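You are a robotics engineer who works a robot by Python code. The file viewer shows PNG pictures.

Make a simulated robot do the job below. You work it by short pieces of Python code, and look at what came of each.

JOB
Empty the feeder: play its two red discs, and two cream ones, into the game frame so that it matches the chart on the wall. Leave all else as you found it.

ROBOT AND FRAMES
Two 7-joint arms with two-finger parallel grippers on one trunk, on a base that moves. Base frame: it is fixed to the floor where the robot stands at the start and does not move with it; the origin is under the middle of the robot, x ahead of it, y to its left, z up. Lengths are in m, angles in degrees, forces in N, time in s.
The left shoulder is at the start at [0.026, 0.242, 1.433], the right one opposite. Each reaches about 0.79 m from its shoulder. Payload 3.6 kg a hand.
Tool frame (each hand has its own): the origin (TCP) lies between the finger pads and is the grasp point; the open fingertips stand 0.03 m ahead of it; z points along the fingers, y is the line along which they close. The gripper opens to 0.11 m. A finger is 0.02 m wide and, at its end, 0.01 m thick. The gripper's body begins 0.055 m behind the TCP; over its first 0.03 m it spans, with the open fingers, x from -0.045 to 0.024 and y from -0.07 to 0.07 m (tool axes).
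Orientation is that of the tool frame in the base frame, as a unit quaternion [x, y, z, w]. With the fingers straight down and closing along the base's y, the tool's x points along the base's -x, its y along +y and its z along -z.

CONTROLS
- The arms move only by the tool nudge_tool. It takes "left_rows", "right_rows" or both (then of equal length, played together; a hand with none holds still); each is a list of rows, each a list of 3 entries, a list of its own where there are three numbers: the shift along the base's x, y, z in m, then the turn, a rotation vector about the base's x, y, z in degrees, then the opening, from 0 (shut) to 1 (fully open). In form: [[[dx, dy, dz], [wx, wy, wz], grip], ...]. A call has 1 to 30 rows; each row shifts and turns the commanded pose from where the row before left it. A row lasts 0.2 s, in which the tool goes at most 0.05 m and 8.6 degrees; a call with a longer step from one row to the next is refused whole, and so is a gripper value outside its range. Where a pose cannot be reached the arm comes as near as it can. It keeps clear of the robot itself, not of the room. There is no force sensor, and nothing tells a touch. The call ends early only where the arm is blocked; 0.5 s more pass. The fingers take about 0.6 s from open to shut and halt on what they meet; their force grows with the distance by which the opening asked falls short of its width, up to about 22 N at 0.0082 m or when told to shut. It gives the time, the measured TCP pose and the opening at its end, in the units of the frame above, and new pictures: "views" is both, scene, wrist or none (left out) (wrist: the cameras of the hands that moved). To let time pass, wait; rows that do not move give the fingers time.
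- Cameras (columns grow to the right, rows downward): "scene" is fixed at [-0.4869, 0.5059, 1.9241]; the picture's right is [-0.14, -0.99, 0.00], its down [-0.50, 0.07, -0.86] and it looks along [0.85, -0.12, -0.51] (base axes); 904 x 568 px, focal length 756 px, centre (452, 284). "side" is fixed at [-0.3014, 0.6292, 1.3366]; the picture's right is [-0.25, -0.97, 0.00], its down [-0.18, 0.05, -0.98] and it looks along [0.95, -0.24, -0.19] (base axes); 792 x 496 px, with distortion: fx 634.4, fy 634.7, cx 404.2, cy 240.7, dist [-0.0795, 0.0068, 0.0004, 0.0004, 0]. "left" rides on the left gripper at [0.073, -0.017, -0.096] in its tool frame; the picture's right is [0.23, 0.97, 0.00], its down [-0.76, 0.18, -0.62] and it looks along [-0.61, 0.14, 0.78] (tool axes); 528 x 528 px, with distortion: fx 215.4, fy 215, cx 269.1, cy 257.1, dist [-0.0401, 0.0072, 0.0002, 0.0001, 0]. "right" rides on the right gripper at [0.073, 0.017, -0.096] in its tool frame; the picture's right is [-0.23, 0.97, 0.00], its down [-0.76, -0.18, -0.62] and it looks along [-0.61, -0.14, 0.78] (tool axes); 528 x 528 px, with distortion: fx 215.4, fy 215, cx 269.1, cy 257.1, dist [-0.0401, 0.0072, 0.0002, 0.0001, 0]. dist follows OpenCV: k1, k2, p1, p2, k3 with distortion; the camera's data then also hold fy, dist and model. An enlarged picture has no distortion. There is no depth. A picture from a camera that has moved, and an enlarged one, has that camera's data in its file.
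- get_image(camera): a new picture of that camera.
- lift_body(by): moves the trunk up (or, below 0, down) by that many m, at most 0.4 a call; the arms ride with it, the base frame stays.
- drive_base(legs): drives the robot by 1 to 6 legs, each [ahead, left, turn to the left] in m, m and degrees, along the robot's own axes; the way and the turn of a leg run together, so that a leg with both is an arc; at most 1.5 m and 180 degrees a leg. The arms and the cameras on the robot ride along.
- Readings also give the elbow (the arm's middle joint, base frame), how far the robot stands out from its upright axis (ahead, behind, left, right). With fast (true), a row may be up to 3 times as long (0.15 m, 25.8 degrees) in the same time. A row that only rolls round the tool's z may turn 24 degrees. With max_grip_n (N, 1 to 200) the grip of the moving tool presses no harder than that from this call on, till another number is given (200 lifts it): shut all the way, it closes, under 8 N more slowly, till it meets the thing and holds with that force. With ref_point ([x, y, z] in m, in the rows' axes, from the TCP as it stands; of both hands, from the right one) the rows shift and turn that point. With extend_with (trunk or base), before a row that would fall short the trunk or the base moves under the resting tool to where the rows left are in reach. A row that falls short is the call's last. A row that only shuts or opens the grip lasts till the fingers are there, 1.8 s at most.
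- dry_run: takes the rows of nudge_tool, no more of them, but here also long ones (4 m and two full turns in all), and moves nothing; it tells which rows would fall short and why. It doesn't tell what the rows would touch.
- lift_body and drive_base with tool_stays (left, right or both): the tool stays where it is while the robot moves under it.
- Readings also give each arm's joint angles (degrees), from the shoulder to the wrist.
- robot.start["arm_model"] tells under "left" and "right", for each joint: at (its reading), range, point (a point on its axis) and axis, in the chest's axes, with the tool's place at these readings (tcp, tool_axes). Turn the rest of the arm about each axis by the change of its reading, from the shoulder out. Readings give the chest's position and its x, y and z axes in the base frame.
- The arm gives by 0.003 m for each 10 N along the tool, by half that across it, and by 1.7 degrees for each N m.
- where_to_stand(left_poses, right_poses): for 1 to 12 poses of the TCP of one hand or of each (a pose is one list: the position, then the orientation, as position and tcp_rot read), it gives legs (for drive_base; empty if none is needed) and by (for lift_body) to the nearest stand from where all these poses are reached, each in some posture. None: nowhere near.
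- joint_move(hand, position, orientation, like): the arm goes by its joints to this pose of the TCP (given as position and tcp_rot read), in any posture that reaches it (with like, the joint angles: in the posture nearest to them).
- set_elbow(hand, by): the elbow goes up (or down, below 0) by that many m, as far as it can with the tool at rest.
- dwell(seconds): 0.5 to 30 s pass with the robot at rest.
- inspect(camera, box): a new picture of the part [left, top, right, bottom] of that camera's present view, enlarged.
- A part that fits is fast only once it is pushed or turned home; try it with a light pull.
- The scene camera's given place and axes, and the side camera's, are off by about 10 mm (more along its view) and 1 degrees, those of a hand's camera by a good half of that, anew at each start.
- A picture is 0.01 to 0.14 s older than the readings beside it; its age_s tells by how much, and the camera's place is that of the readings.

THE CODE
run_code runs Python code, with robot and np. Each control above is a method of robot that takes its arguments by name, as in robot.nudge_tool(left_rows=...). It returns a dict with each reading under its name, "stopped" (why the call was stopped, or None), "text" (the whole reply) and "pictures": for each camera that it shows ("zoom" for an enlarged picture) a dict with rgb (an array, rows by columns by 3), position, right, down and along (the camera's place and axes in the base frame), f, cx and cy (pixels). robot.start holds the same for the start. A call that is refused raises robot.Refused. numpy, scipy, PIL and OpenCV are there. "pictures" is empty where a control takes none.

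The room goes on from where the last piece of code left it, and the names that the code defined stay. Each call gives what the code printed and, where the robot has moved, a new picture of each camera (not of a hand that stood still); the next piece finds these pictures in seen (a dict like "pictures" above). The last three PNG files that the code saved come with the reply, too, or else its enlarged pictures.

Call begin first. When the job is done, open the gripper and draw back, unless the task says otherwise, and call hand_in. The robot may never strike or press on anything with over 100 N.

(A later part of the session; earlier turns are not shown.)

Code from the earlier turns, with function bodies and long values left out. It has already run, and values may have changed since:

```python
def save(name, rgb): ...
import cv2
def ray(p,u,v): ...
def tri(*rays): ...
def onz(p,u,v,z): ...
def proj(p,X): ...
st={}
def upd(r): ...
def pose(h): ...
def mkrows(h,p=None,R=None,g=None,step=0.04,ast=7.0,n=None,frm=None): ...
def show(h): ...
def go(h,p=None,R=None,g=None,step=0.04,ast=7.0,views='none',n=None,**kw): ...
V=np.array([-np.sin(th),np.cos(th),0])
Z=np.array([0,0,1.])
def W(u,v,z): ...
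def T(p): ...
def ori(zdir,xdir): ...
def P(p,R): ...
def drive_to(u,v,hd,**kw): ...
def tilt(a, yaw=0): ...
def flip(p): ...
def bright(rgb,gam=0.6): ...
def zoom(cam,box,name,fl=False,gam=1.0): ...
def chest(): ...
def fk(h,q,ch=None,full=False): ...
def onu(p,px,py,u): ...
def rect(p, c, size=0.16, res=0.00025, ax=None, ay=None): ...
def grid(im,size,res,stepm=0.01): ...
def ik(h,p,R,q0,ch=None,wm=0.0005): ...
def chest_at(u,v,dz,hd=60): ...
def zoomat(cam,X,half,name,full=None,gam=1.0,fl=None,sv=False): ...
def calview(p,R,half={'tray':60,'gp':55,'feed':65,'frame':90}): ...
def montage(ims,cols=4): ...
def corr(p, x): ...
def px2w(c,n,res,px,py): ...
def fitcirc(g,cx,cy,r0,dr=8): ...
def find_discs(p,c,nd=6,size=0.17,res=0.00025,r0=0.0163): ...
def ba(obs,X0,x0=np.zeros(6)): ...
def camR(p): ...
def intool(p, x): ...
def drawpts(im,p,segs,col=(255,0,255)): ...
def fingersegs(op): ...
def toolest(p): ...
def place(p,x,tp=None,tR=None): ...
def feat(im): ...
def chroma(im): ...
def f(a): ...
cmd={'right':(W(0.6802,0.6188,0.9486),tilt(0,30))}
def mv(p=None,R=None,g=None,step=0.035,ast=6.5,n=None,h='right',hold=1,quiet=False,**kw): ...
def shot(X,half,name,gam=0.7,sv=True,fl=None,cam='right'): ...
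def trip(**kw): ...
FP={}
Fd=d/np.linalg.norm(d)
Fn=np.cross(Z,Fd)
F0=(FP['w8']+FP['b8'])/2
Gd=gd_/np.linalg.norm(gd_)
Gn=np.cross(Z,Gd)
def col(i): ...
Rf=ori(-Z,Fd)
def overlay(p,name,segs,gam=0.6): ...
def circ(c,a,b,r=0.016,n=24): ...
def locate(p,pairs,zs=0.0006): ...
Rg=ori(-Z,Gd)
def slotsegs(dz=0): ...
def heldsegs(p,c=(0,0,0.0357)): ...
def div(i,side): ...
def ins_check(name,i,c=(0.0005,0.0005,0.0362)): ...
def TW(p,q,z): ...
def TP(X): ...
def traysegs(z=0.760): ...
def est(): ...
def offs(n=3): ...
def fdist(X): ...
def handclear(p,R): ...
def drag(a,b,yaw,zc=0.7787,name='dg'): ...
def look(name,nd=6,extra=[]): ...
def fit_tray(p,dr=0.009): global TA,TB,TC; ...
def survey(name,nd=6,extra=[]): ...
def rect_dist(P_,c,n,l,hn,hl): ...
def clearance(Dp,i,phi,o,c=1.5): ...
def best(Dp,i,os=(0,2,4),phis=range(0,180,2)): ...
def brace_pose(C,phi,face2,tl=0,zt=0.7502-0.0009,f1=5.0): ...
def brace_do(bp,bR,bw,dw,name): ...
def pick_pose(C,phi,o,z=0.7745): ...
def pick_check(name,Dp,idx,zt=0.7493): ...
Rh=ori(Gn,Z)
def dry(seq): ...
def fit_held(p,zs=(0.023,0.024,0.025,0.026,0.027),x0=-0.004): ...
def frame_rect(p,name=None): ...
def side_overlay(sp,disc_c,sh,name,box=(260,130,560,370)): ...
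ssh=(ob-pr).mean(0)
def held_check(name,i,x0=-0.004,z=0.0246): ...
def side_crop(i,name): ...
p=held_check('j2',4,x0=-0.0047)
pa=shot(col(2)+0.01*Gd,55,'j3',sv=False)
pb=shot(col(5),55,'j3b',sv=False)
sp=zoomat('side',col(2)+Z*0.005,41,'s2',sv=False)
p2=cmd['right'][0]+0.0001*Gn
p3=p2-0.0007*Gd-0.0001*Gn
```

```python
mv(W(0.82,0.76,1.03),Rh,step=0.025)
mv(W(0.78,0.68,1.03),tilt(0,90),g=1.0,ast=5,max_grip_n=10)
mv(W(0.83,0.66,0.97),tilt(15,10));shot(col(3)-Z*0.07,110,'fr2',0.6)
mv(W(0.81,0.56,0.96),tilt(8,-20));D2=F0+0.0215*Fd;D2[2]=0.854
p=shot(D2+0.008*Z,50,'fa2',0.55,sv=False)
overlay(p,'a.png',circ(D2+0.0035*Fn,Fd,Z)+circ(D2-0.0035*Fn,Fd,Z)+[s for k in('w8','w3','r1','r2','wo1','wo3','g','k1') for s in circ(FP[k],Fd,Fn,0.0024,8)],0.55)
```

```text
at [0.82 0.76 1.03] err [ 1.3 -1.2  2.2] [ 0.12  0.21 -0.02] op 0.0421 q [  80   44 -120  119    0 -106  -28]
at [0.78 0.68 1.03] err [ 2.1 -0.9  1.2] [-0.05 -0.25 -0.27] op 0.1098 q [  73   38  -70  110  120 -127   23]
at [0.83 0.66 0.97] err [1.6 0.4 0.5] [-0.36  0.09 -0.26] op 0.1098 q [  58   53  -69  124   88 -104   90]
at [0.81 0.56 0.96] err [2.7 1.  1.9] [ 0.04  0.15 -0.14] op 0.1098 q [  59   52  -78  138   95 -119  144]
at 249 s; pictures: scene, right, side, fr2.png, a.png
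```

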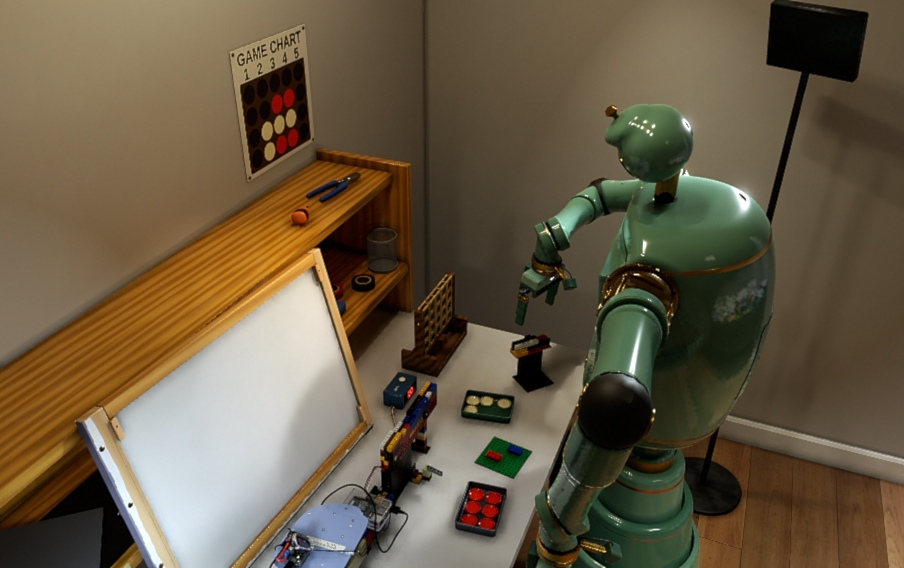

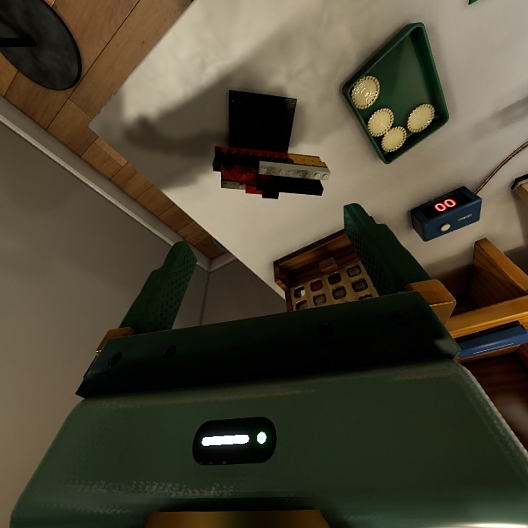

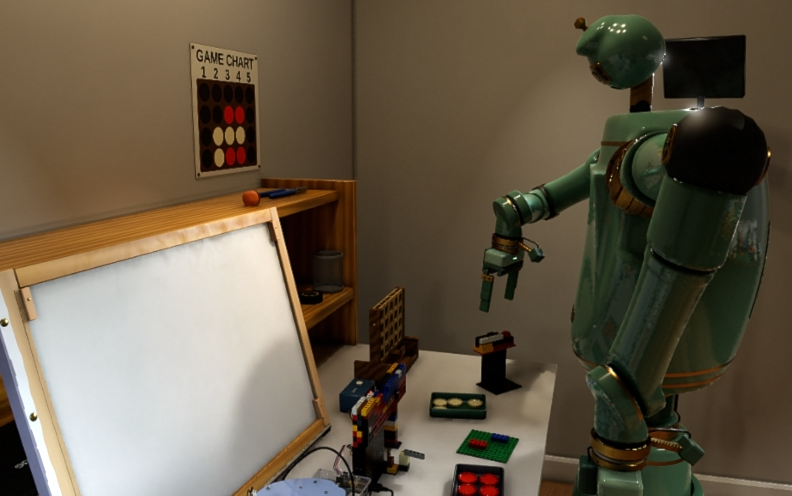

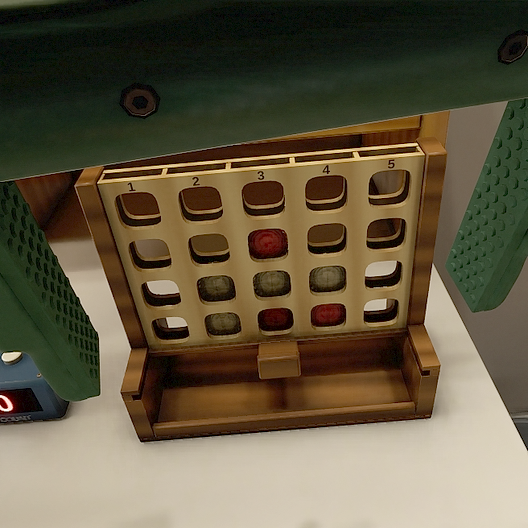

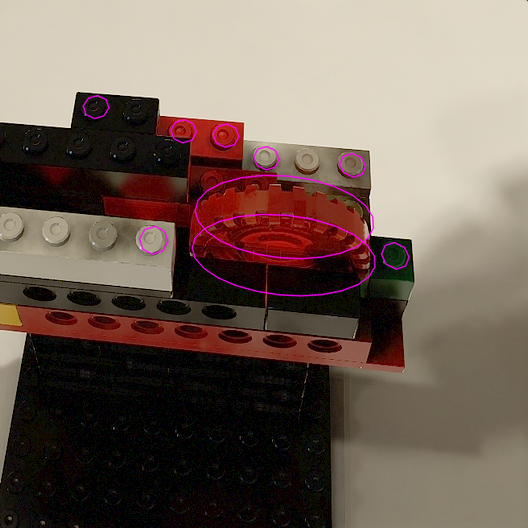

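```python
sp=zoomat('side',F0+0.01*Fd,41,'s2',sv=False)
l,t,r_,b=270,170,540,350
im=cv2.resize(bright(sp['rgb'],0.55)[t:b,l:r_],None,fx=4,fy=4,interpolation=cv2.INTER_CUBIC);save('b.png',im)
print({k:np.round((proj(sp,FP[k])[0]-[l,t])*4+1.5) for k in('w8','w3','g','b1')},np.round((proj(sp,D2+0.016*Z)[0]-[l,t])*4+1.5), sp['f']/np.linalg.norm(F0-sp['position'])*4/1000)
G2=D2+0.0025*Fd;G2[2]=0.89
mv(G2+Z*0.07,Rf,0.2)
mv(G2+Z*0.02-W(0,0.001,0.001),Rf,step=0.015)
p=shot(D2+Z*0.012,44,'h1',sv=False)
overlay(p,'a.png',circ(D2+0.0035*Fn,Fd,Z)+circ(D2-0.0035*Fn,Fd,Z)+[s for k in('w8','r1','r2','wo1','wo3','g','k1','o2') for s in circ(FP[k],Fd,Fn,0.0024,8)],0.55)
save('c.png',bright(p['rgb'],0.55))
```

```text
{'w8': array([477., 357.]), 'w3': array([153., 437.]), 'g': array([742., 400.]), 'b1': array([-81., 409.])} [593. 251.] 10.34615164710423
at [0.8274 0.5411 0.96  ] err [ 2.3 -1.9  1.6] [-0.25 -0.21 -0.12] op 0.0499 q [  56   57  -74  138  102 -115   68]
at [0.8274 0.5401 0.909 ] err [ 2.4 -1.   0.9] [-0.26 -0.32 -0.28] op 0.0215 q [  47   55  -74  133   90 -110   62]
at 254 s; pictures: scene, right, side, b.png, a.png, c.png
```

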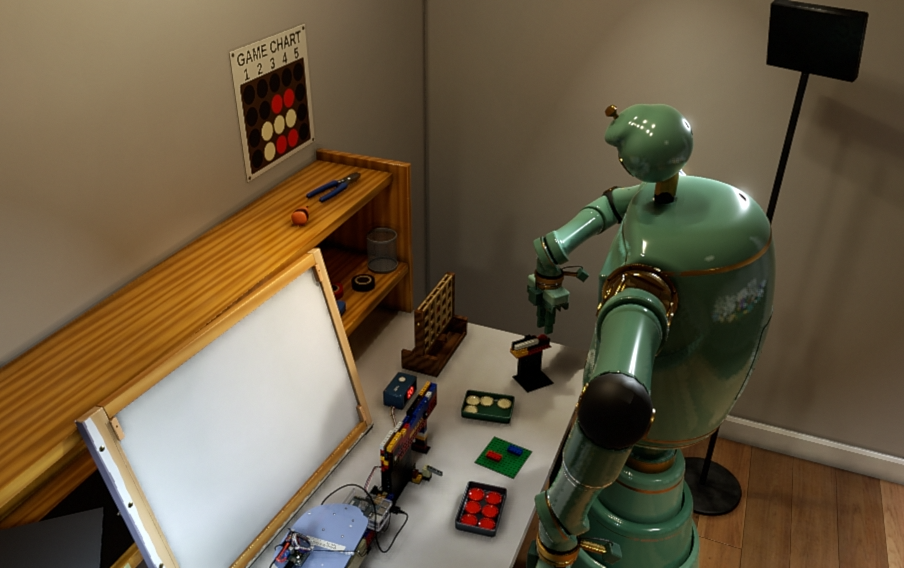

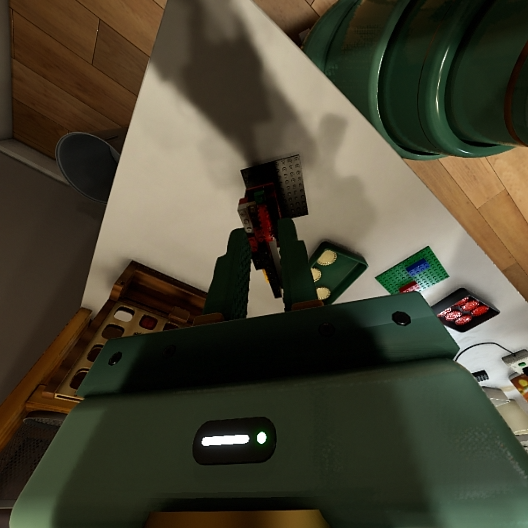

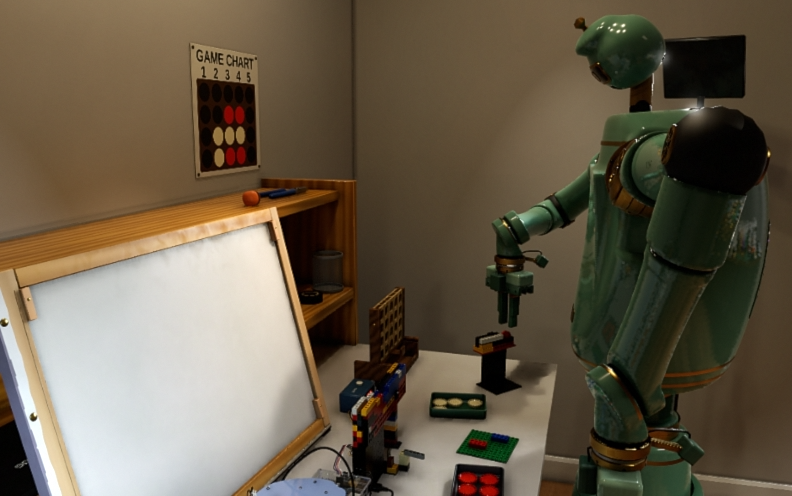

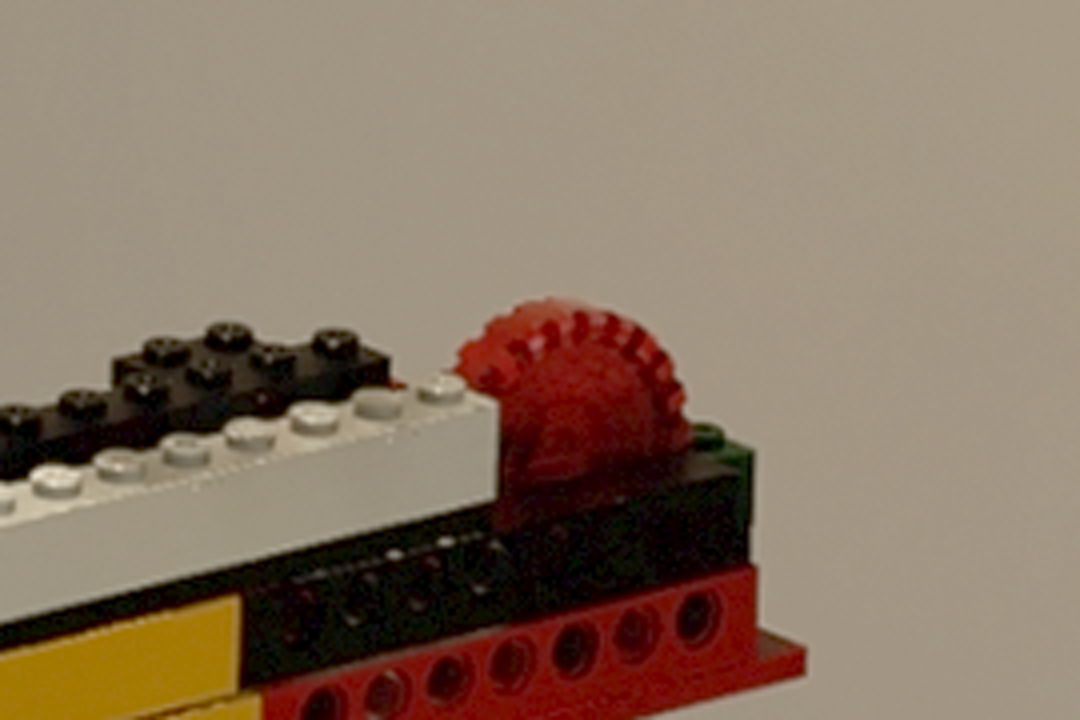

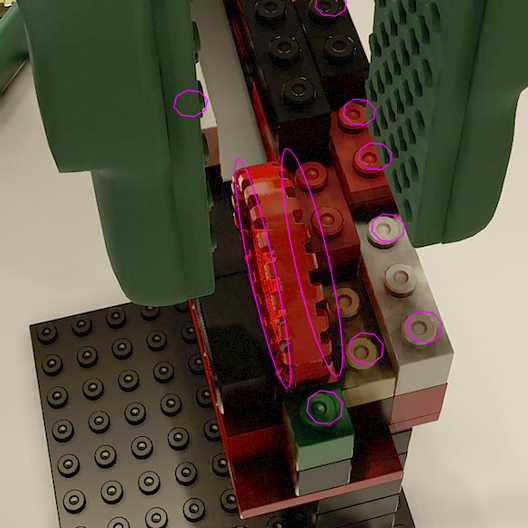

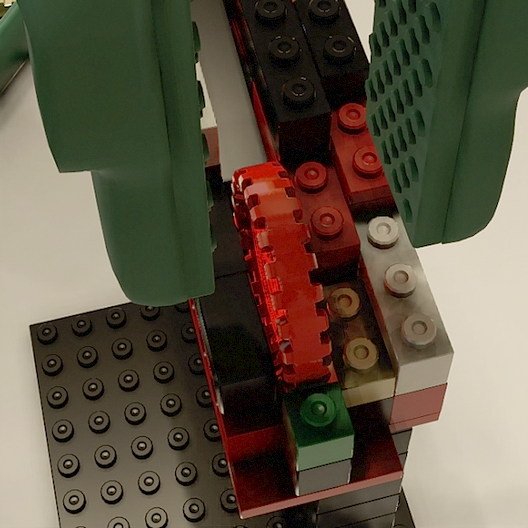

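```python
D2[2]=0.8515
prs=[('r1',(352,114)),('r2',(368,159)),('ri1',(311,173)),('ri2',(327,220)),('wo1',(383,229)),('wo3',(418,329)),('o1',(344,299)),('o2',(360,352)),('g',(320,408))]
d,res=locate(p,[(FP[k],v) for k,v in prs],zs=0.001)
true=p['tp']+d;e=true-cmd['right'][0];print(T(d)*1000,res,'true-cmd',e@Fd*1000,e@Fn*1000,e[2]*1000)
q=dict(p);q['position']=p['position']+d
overlay(q,'a.png',circ(D2+0.0033*Fn,Fd,Z)+circ(D2-0.0033*Fn,Fd,Z),0.55)
G2=D2+0.004*Fd;G2[2]=0.8883
E2=e
mv(G2-E2+Z*0.004,Rf,g=0.15,step=0.006,hold=2)
p=shot(D2+Z*0.010,44,'h2',0.55)
side_crop_=zoomat('side',F0+0.01*Fd,41,'s2',sv=False)
save('b.png',cv2.resize(bright(side_crop_['rgb'],0.55)[t:b,l:r_],None,fx=3,fy=3,interpolation=cv2.INTER_CUBIC))
```

```text
[0.5444 0.6742 0.5335] [ 0.15  0.13  0.12  0.04  0.23 -0.24  0.03 -0.41 -0.19  0.24 -0.06  0.08
  0.16 -0.06 -0.07 -0.13 -0.28  0.31] true-cmd 2.61260958155692 0.8447440535119243 1.8562108145679934
at [0.826  0.5412 0.8904] err [ 1.2 -1.3  2.5] [-0.39 -0.42 -0.28] op 0.0171 q [  45   54  -74  131   86 -108   60]
at 255 s; pictures: scene, right, side, a.png, h2.png, b.png
```

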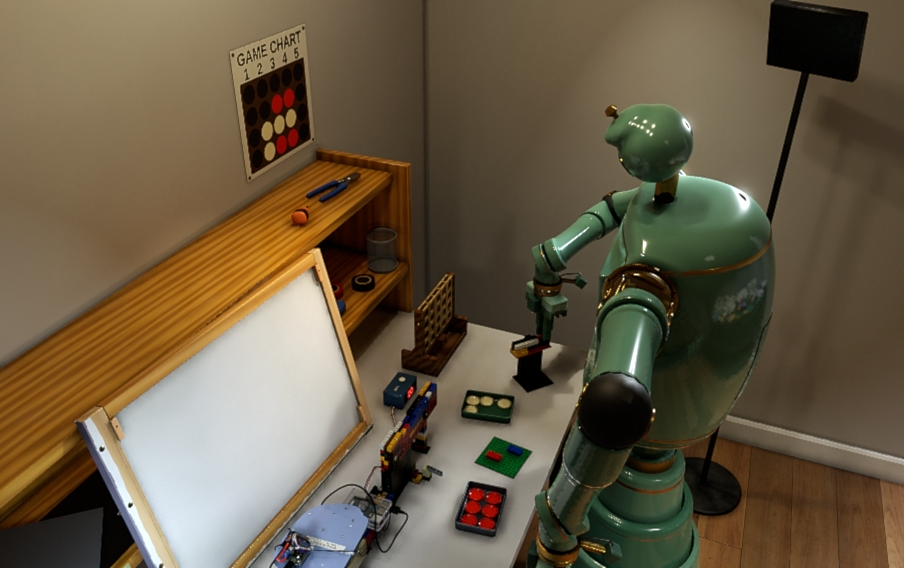

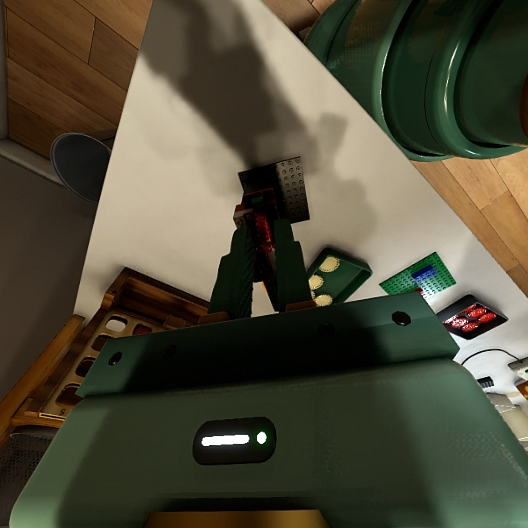

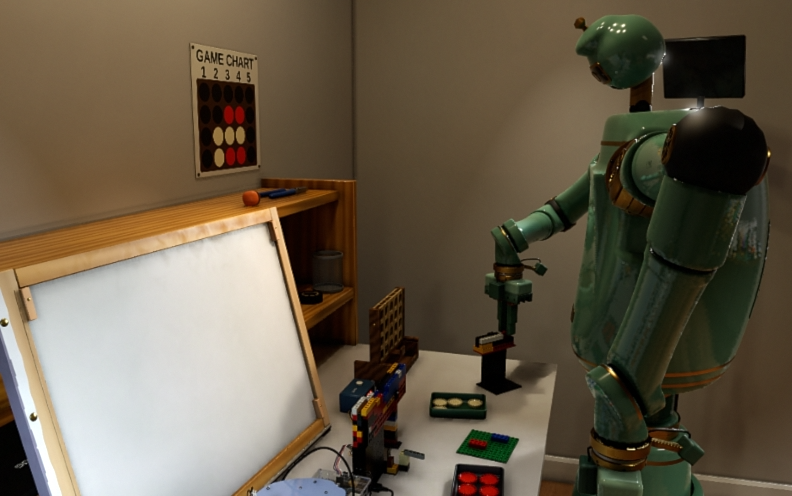

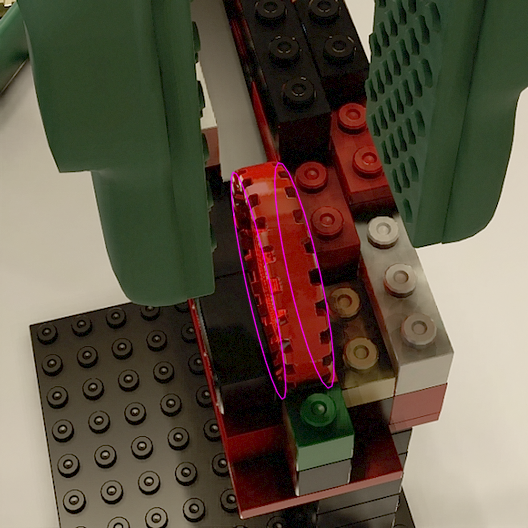

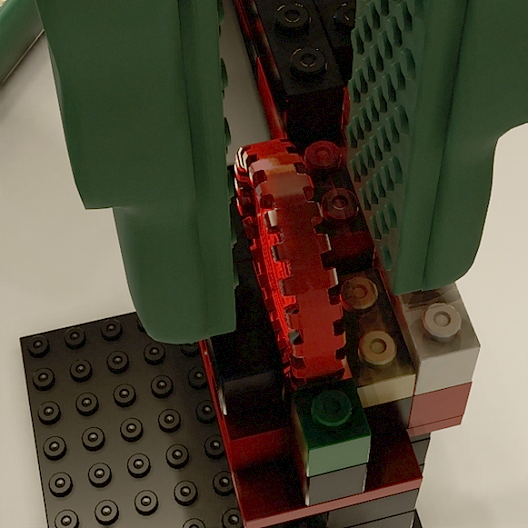

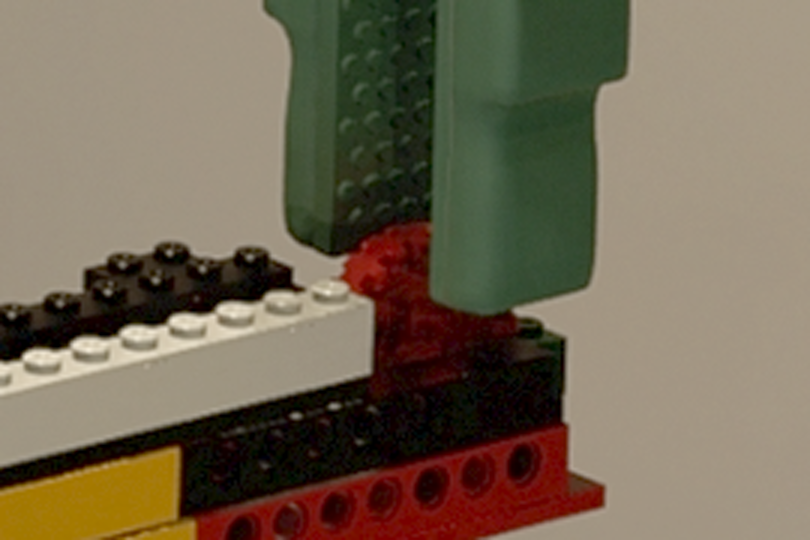

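```python
prs=[('ri1',(322,155)),('ri2',(339,203)),('wo3',(441,319)),('o1',(358,292)),('o2',(377,347)),('g',(330,407)),('b8',(309,58))]
d,res=locate(p,[(FP[k],v) for k,v in prs],zs=0.001)
true=p['tp']+d;e=true-G2;print(T(d)*1000,res,'true-goal',e@Fd*1000,e@Fn*1000,e[2]*1000)
mv(cmd['right'][0]-e,step=0.001)
mv(g=0.11,max_grip_n=10)
mv(g=0.0,hold=2,max_grip_n=10)
shot(D2+Z*0.010,44,'h3',0.55)
side_crop_=zoomat('side',F0+0.01*Fd,41,'s2',sv=False)
save('b.png',cv2.resize(bright(side_crop_['rgb'],0.55)[t:b,l:r_],None,fx=3,fy=3,interpolation=cv2.INTER_CUBIC))
```

```text
[0.4701 0.7373 0.4345] [ 0.19 -0.36  0.1  -0.29 -0.16  0.38  0.19 -0.29 -0.17 -0.1   0.07  0.29
 -0.14  0.32] true-goal -0.913597207038995 -0.26905833416926556 4.656791340015065
at [0.8268 0.5408 0.8858] err [ 1.  -0.8  0.7] [-0.39 -0.42 -0.44] op 0.0171 q [  44   54  -74  130   85 -107   59]
at [0.8268 0.5408 0.8858] err [ 0.8 -0.6  0.4] [-0.39 -0.42 -0.44] op 0.0123 q [  44   54  -74  130   85 -107   58]
at [0.8268 0.5408 0.8858] err [ 1. -1.  1.] [-0.39 -0.42 -0.44] op 0.0058 q [  44   54  -74  130   86 -108   59]
at 259 s; pictures: scene, right, side, h3.png, b.png
```

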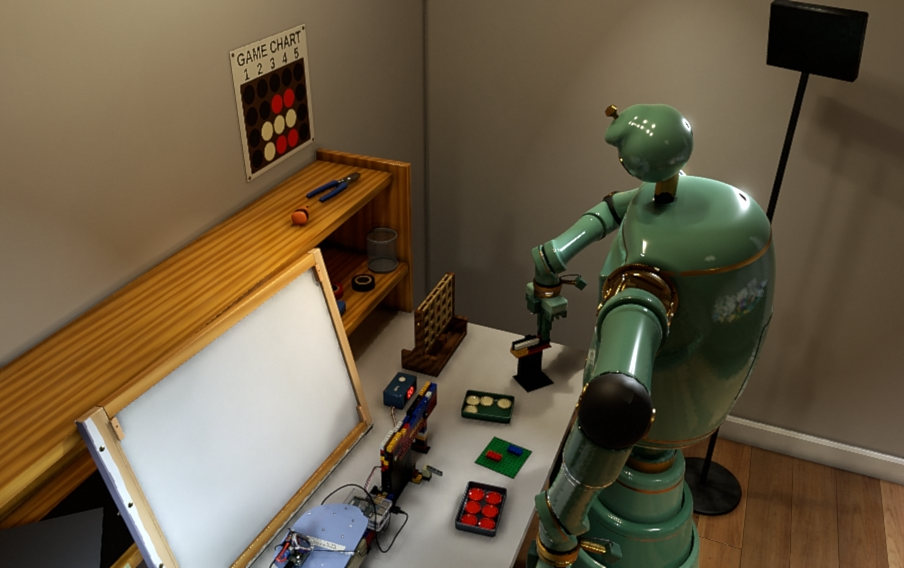

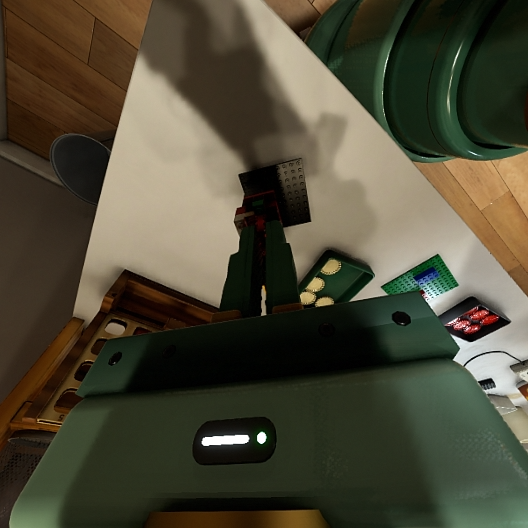

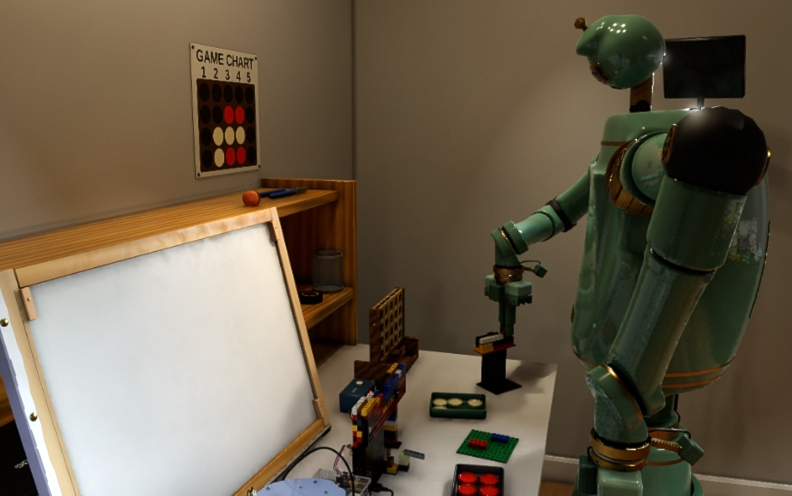

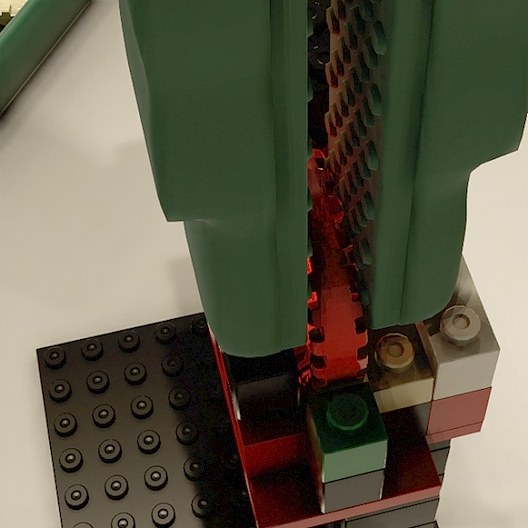

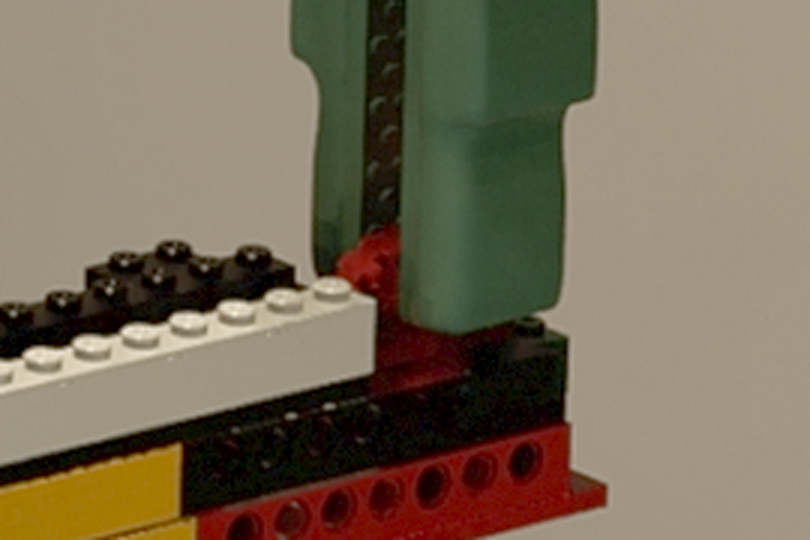

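```python
p0=cmd['right'][0]
mv(p0+Z*0.004-0.0005*Fd,step=0.001)
mv(p0+Z*0.026-0.0005*Fd,step=0.003)
mv(p0+Z*0.07,step=0.012)
p=shot(cmd['right'][0]-Z*0.035,44,'h4',sv=False)
overlay(p,'a.png',heldsegs(p,(-0.004,0.0005,0.0368)),0.6)
zoomat('side',W(0.83,0.56,0.895),50,'s1',gam=0.7,sv=True)
```

```text
at [0.8265 0.5411 0.8898] err [2.  0.  2.1] [-0.39 -0.42 -0.44] op 0.0058 q [  45   54  -74  130   86 -108   59]
at [0.8265 0.5411 0.9118] err [ 2.9 -0.2  3. ] [-0.39 -0.42 -0.44] op 0.0058 q [  48   55  -74  133   91 -111   62]
at [0.8268 0.5408 0.9558] err [2.2 1.5 4.5] [-0.39 -0.42 -0.28] op 0.0058 q [  55   56  -73  138  102 -116   68]
at 263 s; pictures: scene, right, side, a.png, s1.png
```

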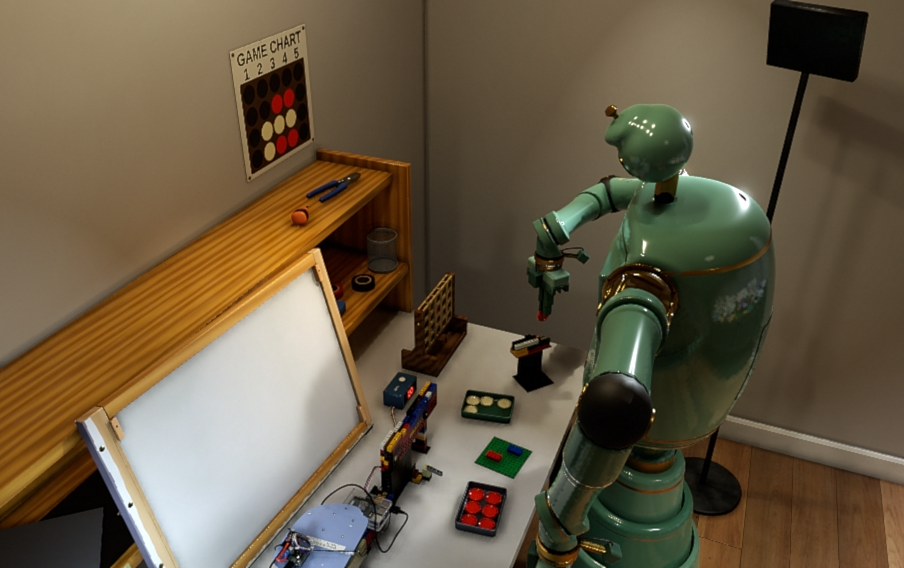

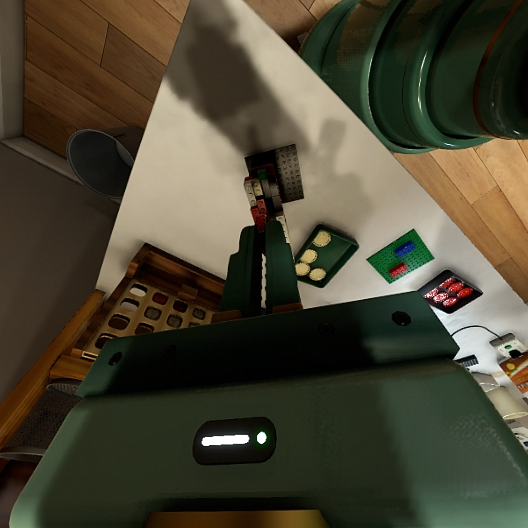

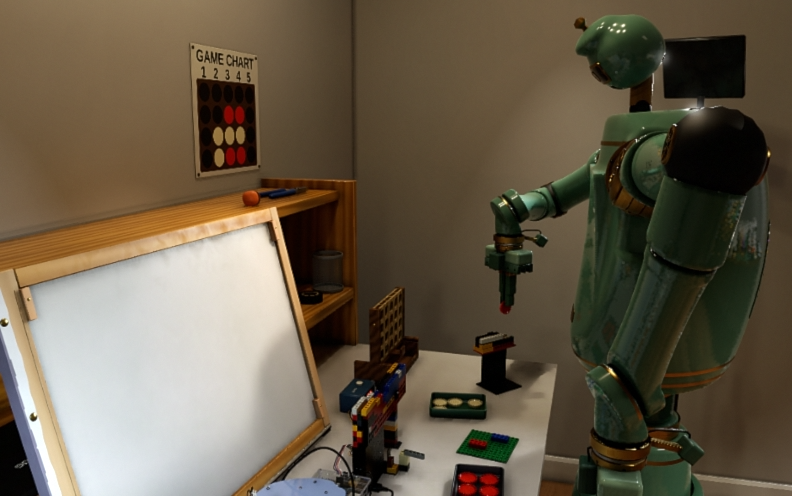

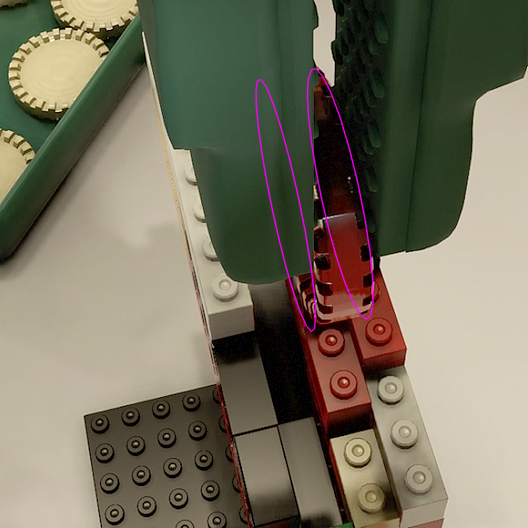

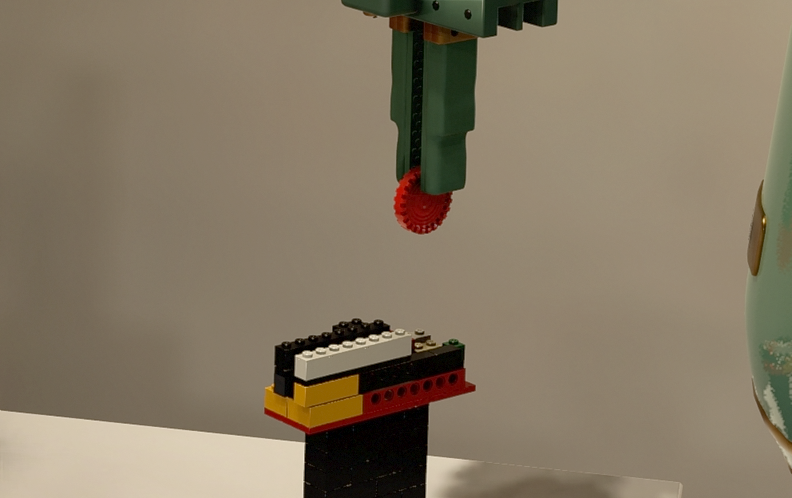

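```python
HC2=(-0.0042,0.0005,0.0366)
mv(W(0.83,0.62,1.02),tilt(0,60))
mv(col(4)+0.004*Gd+Z*0.09-0.0012*V,Rg)
mv(col(4)+0.004*Gd+Z*0.059-0.0012*V,Rg,step=0.01)
p=ins_check('i1',4,HC2)
e=p['tp']+p['tR'].apply(HC2)-col(4);print('by reading',e@Gd*1000,e@Gn*1000,e[2]*1000)
sp=zoomat('side',col(2)+Z*0.005,41,'s2',sv=False)
side_overlay(sp,p['tp']+p['tR'].apply(HC2),ssh+[1.3,-1.3],'b.png',box=(300,80,600,320))
```

```text
at [0.83 0.62 1.02] err [ 3.1 -2.   2.1] [-0.23 -0.23 -0.1 ] op 0.0058 q [  69   52  -70  126  119 -122   52]
at [0.867  0.8244 1.0139] err [3.5 0.1 1.1] [ 0.06 -0.22 -0.2 ] op 0.0058 q [  70   29  -54   68  106 -128  -13]
at [0.867  0.8244 0.9829] err [ 0.6 -1.4  2.6] [-0.08 -0.14 -0.2 ] op 0.0058 q [  67   28  -54   67  101 -123  -17]
by reading 1.051788993254299 -3.223127775354257 24.434415622736406
at 268 s; pictures: scene, right, side, i1.png, b.png
```

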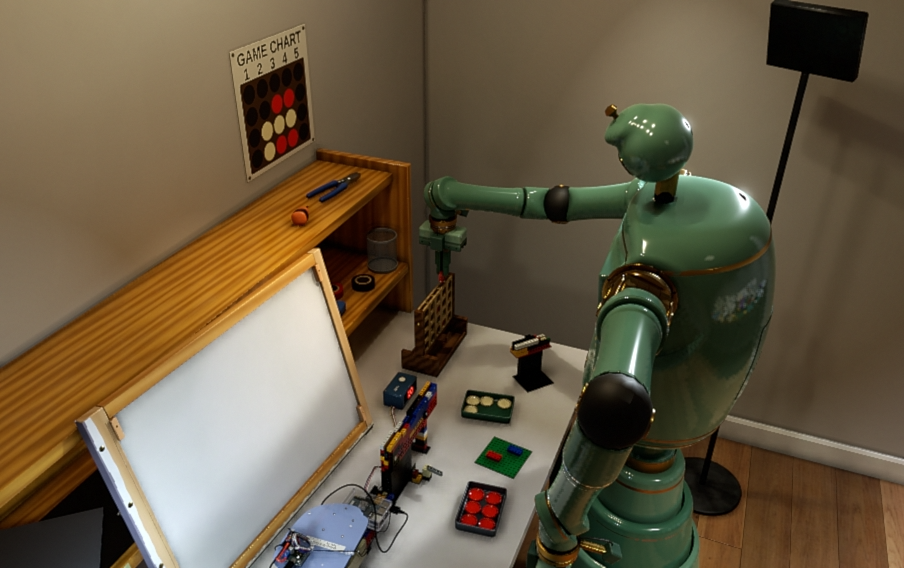

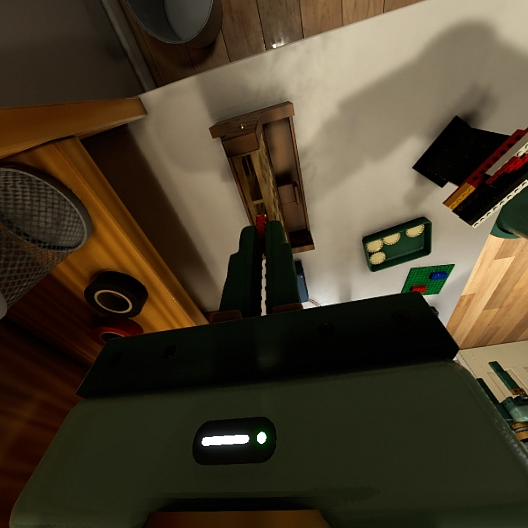

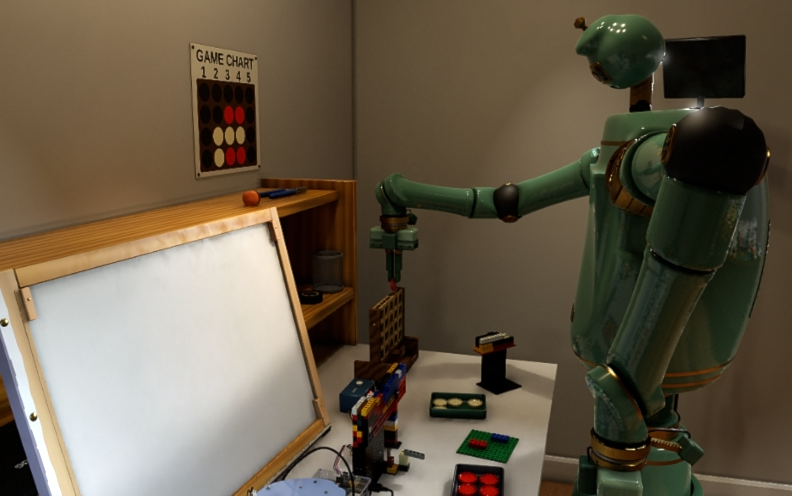

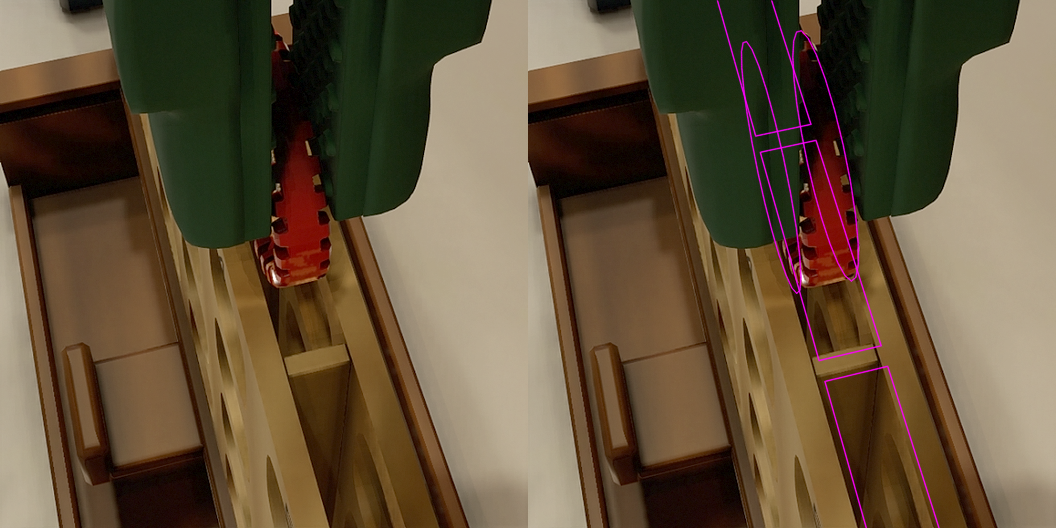

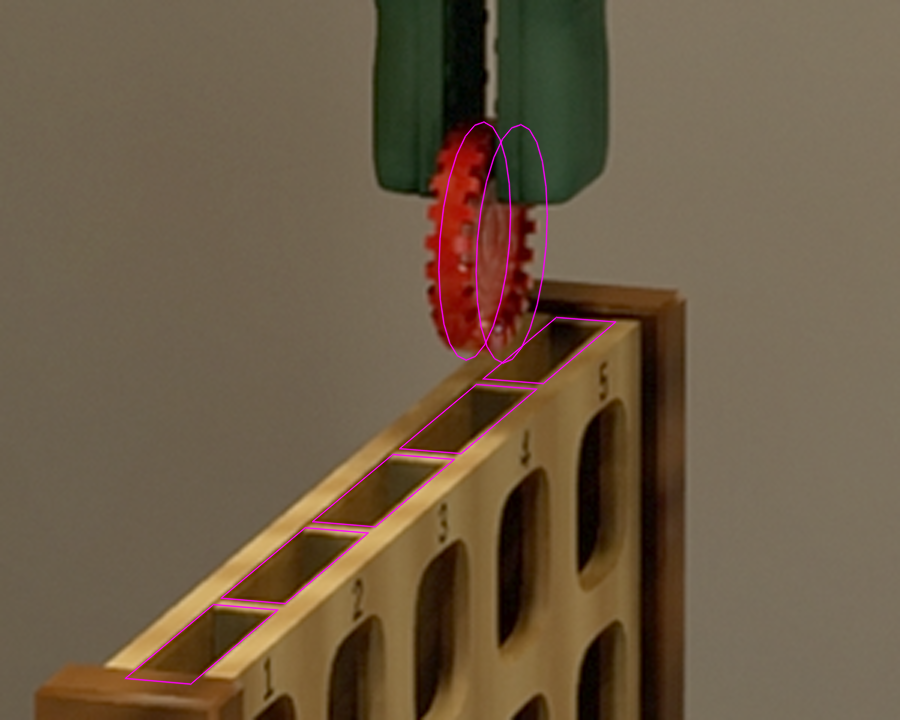

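```python
d,res=locate(p,[(div(4,-1),(287,367)),(div(4,1),(347,353))],zs=0.0007)
e=p['tp']+d+p['tR'].apply(HC2)-col(4);print(T(d)*1000,res,'disc-slot',e@Gd*1000,e@Gn*1000,e[2]*1000)
p0=cmd['right'][0]-(e@Gd)*Gd-(e@Gn+0.0002)*Gn
mv(p0-Z*0.006,step=0.002)
p=ins_check('i2',4,HC2)
e=p['tp']+p['tR'].apply(HC2)-col(4);print('by reading',e@Gd*1000,e@Gn*1000,e[2]*1000)
sp=zoomat('side',col(2)+Z*0.005,41,'s2',sv=False)
side_overlay(sp,col(4)+Z*0.0185,ssh+[1.3,-1.3],'b.png',box=(300,80,600,320))
```

```text
[ 0.5874  0.8112 -0.0738] [-0.08  0.09  0.25 -0.04] disc-slot 1.6263481292301474 -2.4027440254843424 24.36065377224228
at [0.8654 0.8267 0.9769] err [ 2.6 -0.   2. ] [-0.08 -0.14 -0.2 ] op 0.0058 q [  67   27  -54   65  100 -122  -19]
by reading 0.7363237632383679 0.4072476770629177 18.077422093285556
at 269 s; pictures: scene, right, side, i2.png, b.png
```

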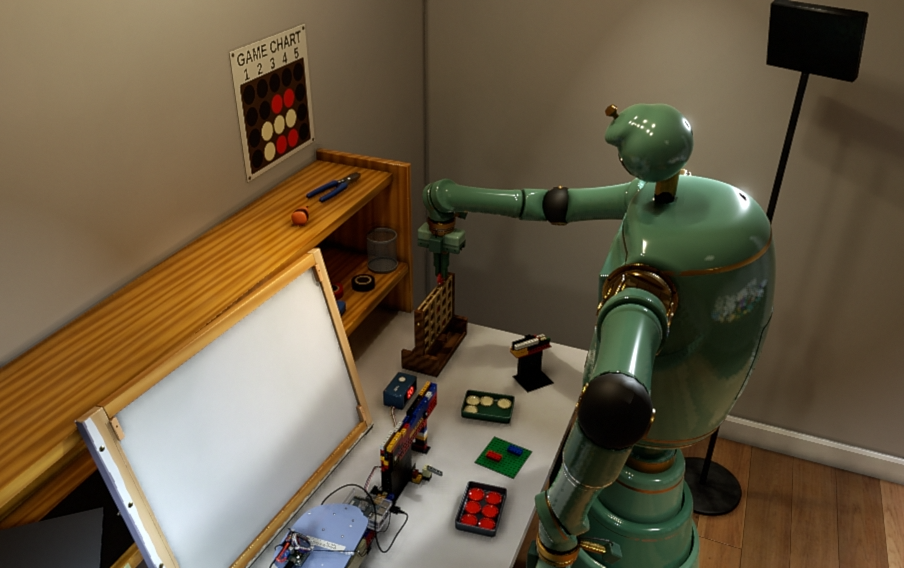

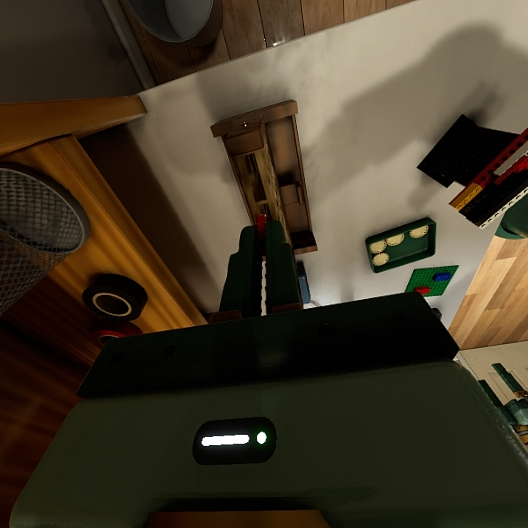

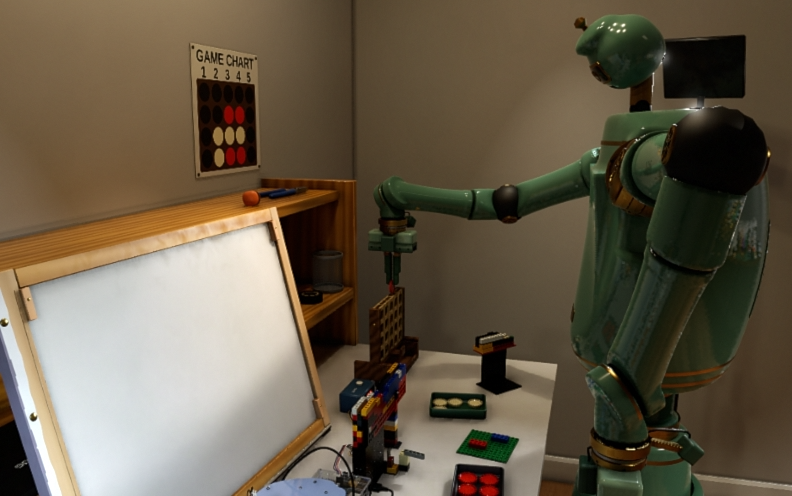

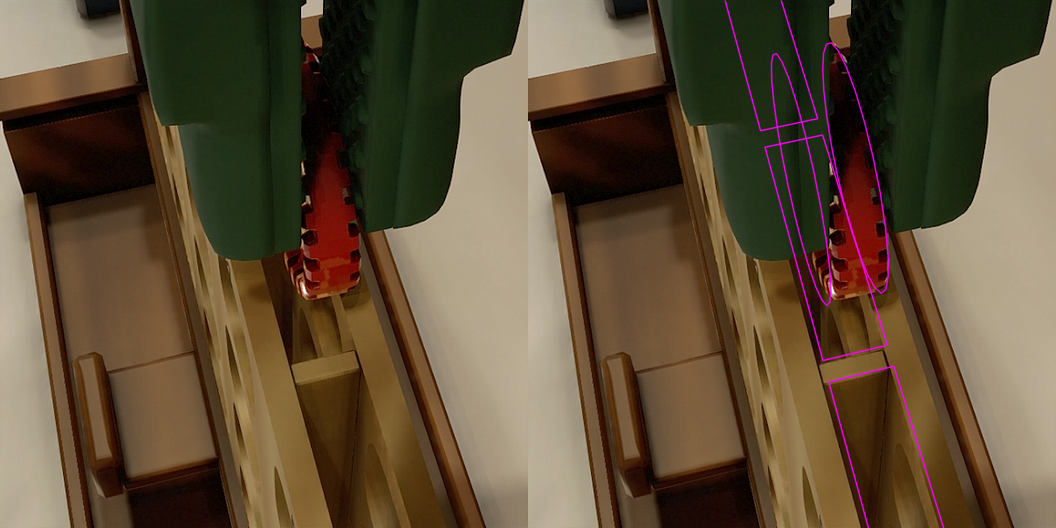

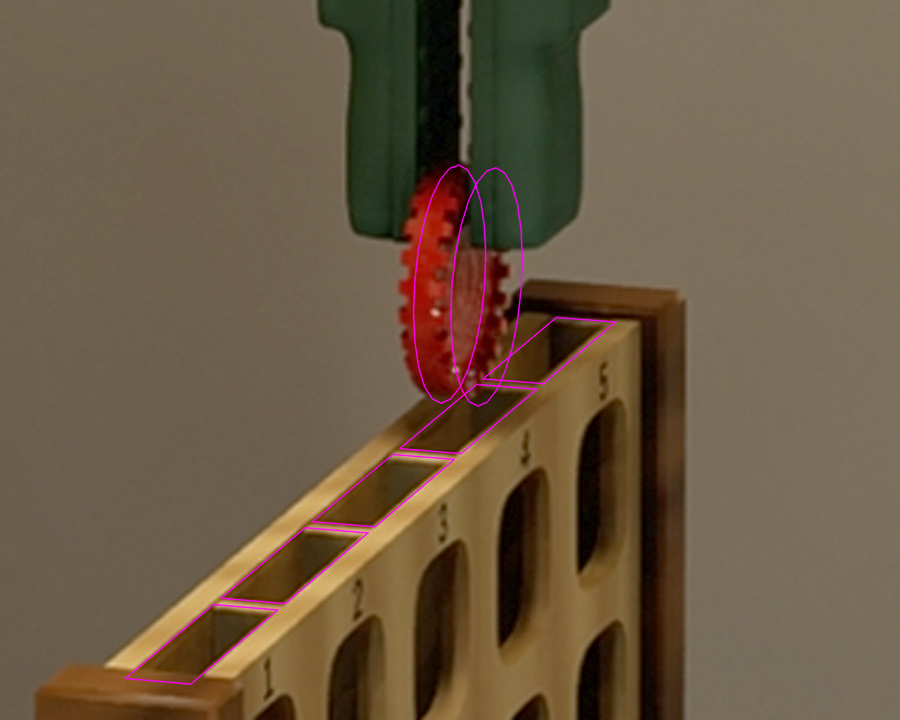

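```python
p0=p0-0.0012*Gn-0.0003*Gd
mv(p0-Z*0.0068,step=0.002,hold=2)
p=ins_check('i2',4,HC2)
e=p['tp']+p['tR'].apply(HC2)-col(4);print('by reading',e@Gd*1000,e@Gn*1000,e[2]*1000)
sp=zoomat('side',col(2)+Z*0.005,41,'s2',sv=False)
side_overlay(sp,col(4)+Z*0.0177,ssh+[1.3,-1.3],'b.png',box=(300,80,600,320))
```

```text
at [0.8651 0.8255 0.9761] err [ 2.2 -0.5  1.9] [-0.08 -0.14 -0.2 ] op 0.0058 q [  67   27  -54   66  100 -122  -18]
by reading 0.17351245331593118 -0.947539149110353 17.148163713541553
at 270 s; pictures: scene, side, i2.png, b.png
```

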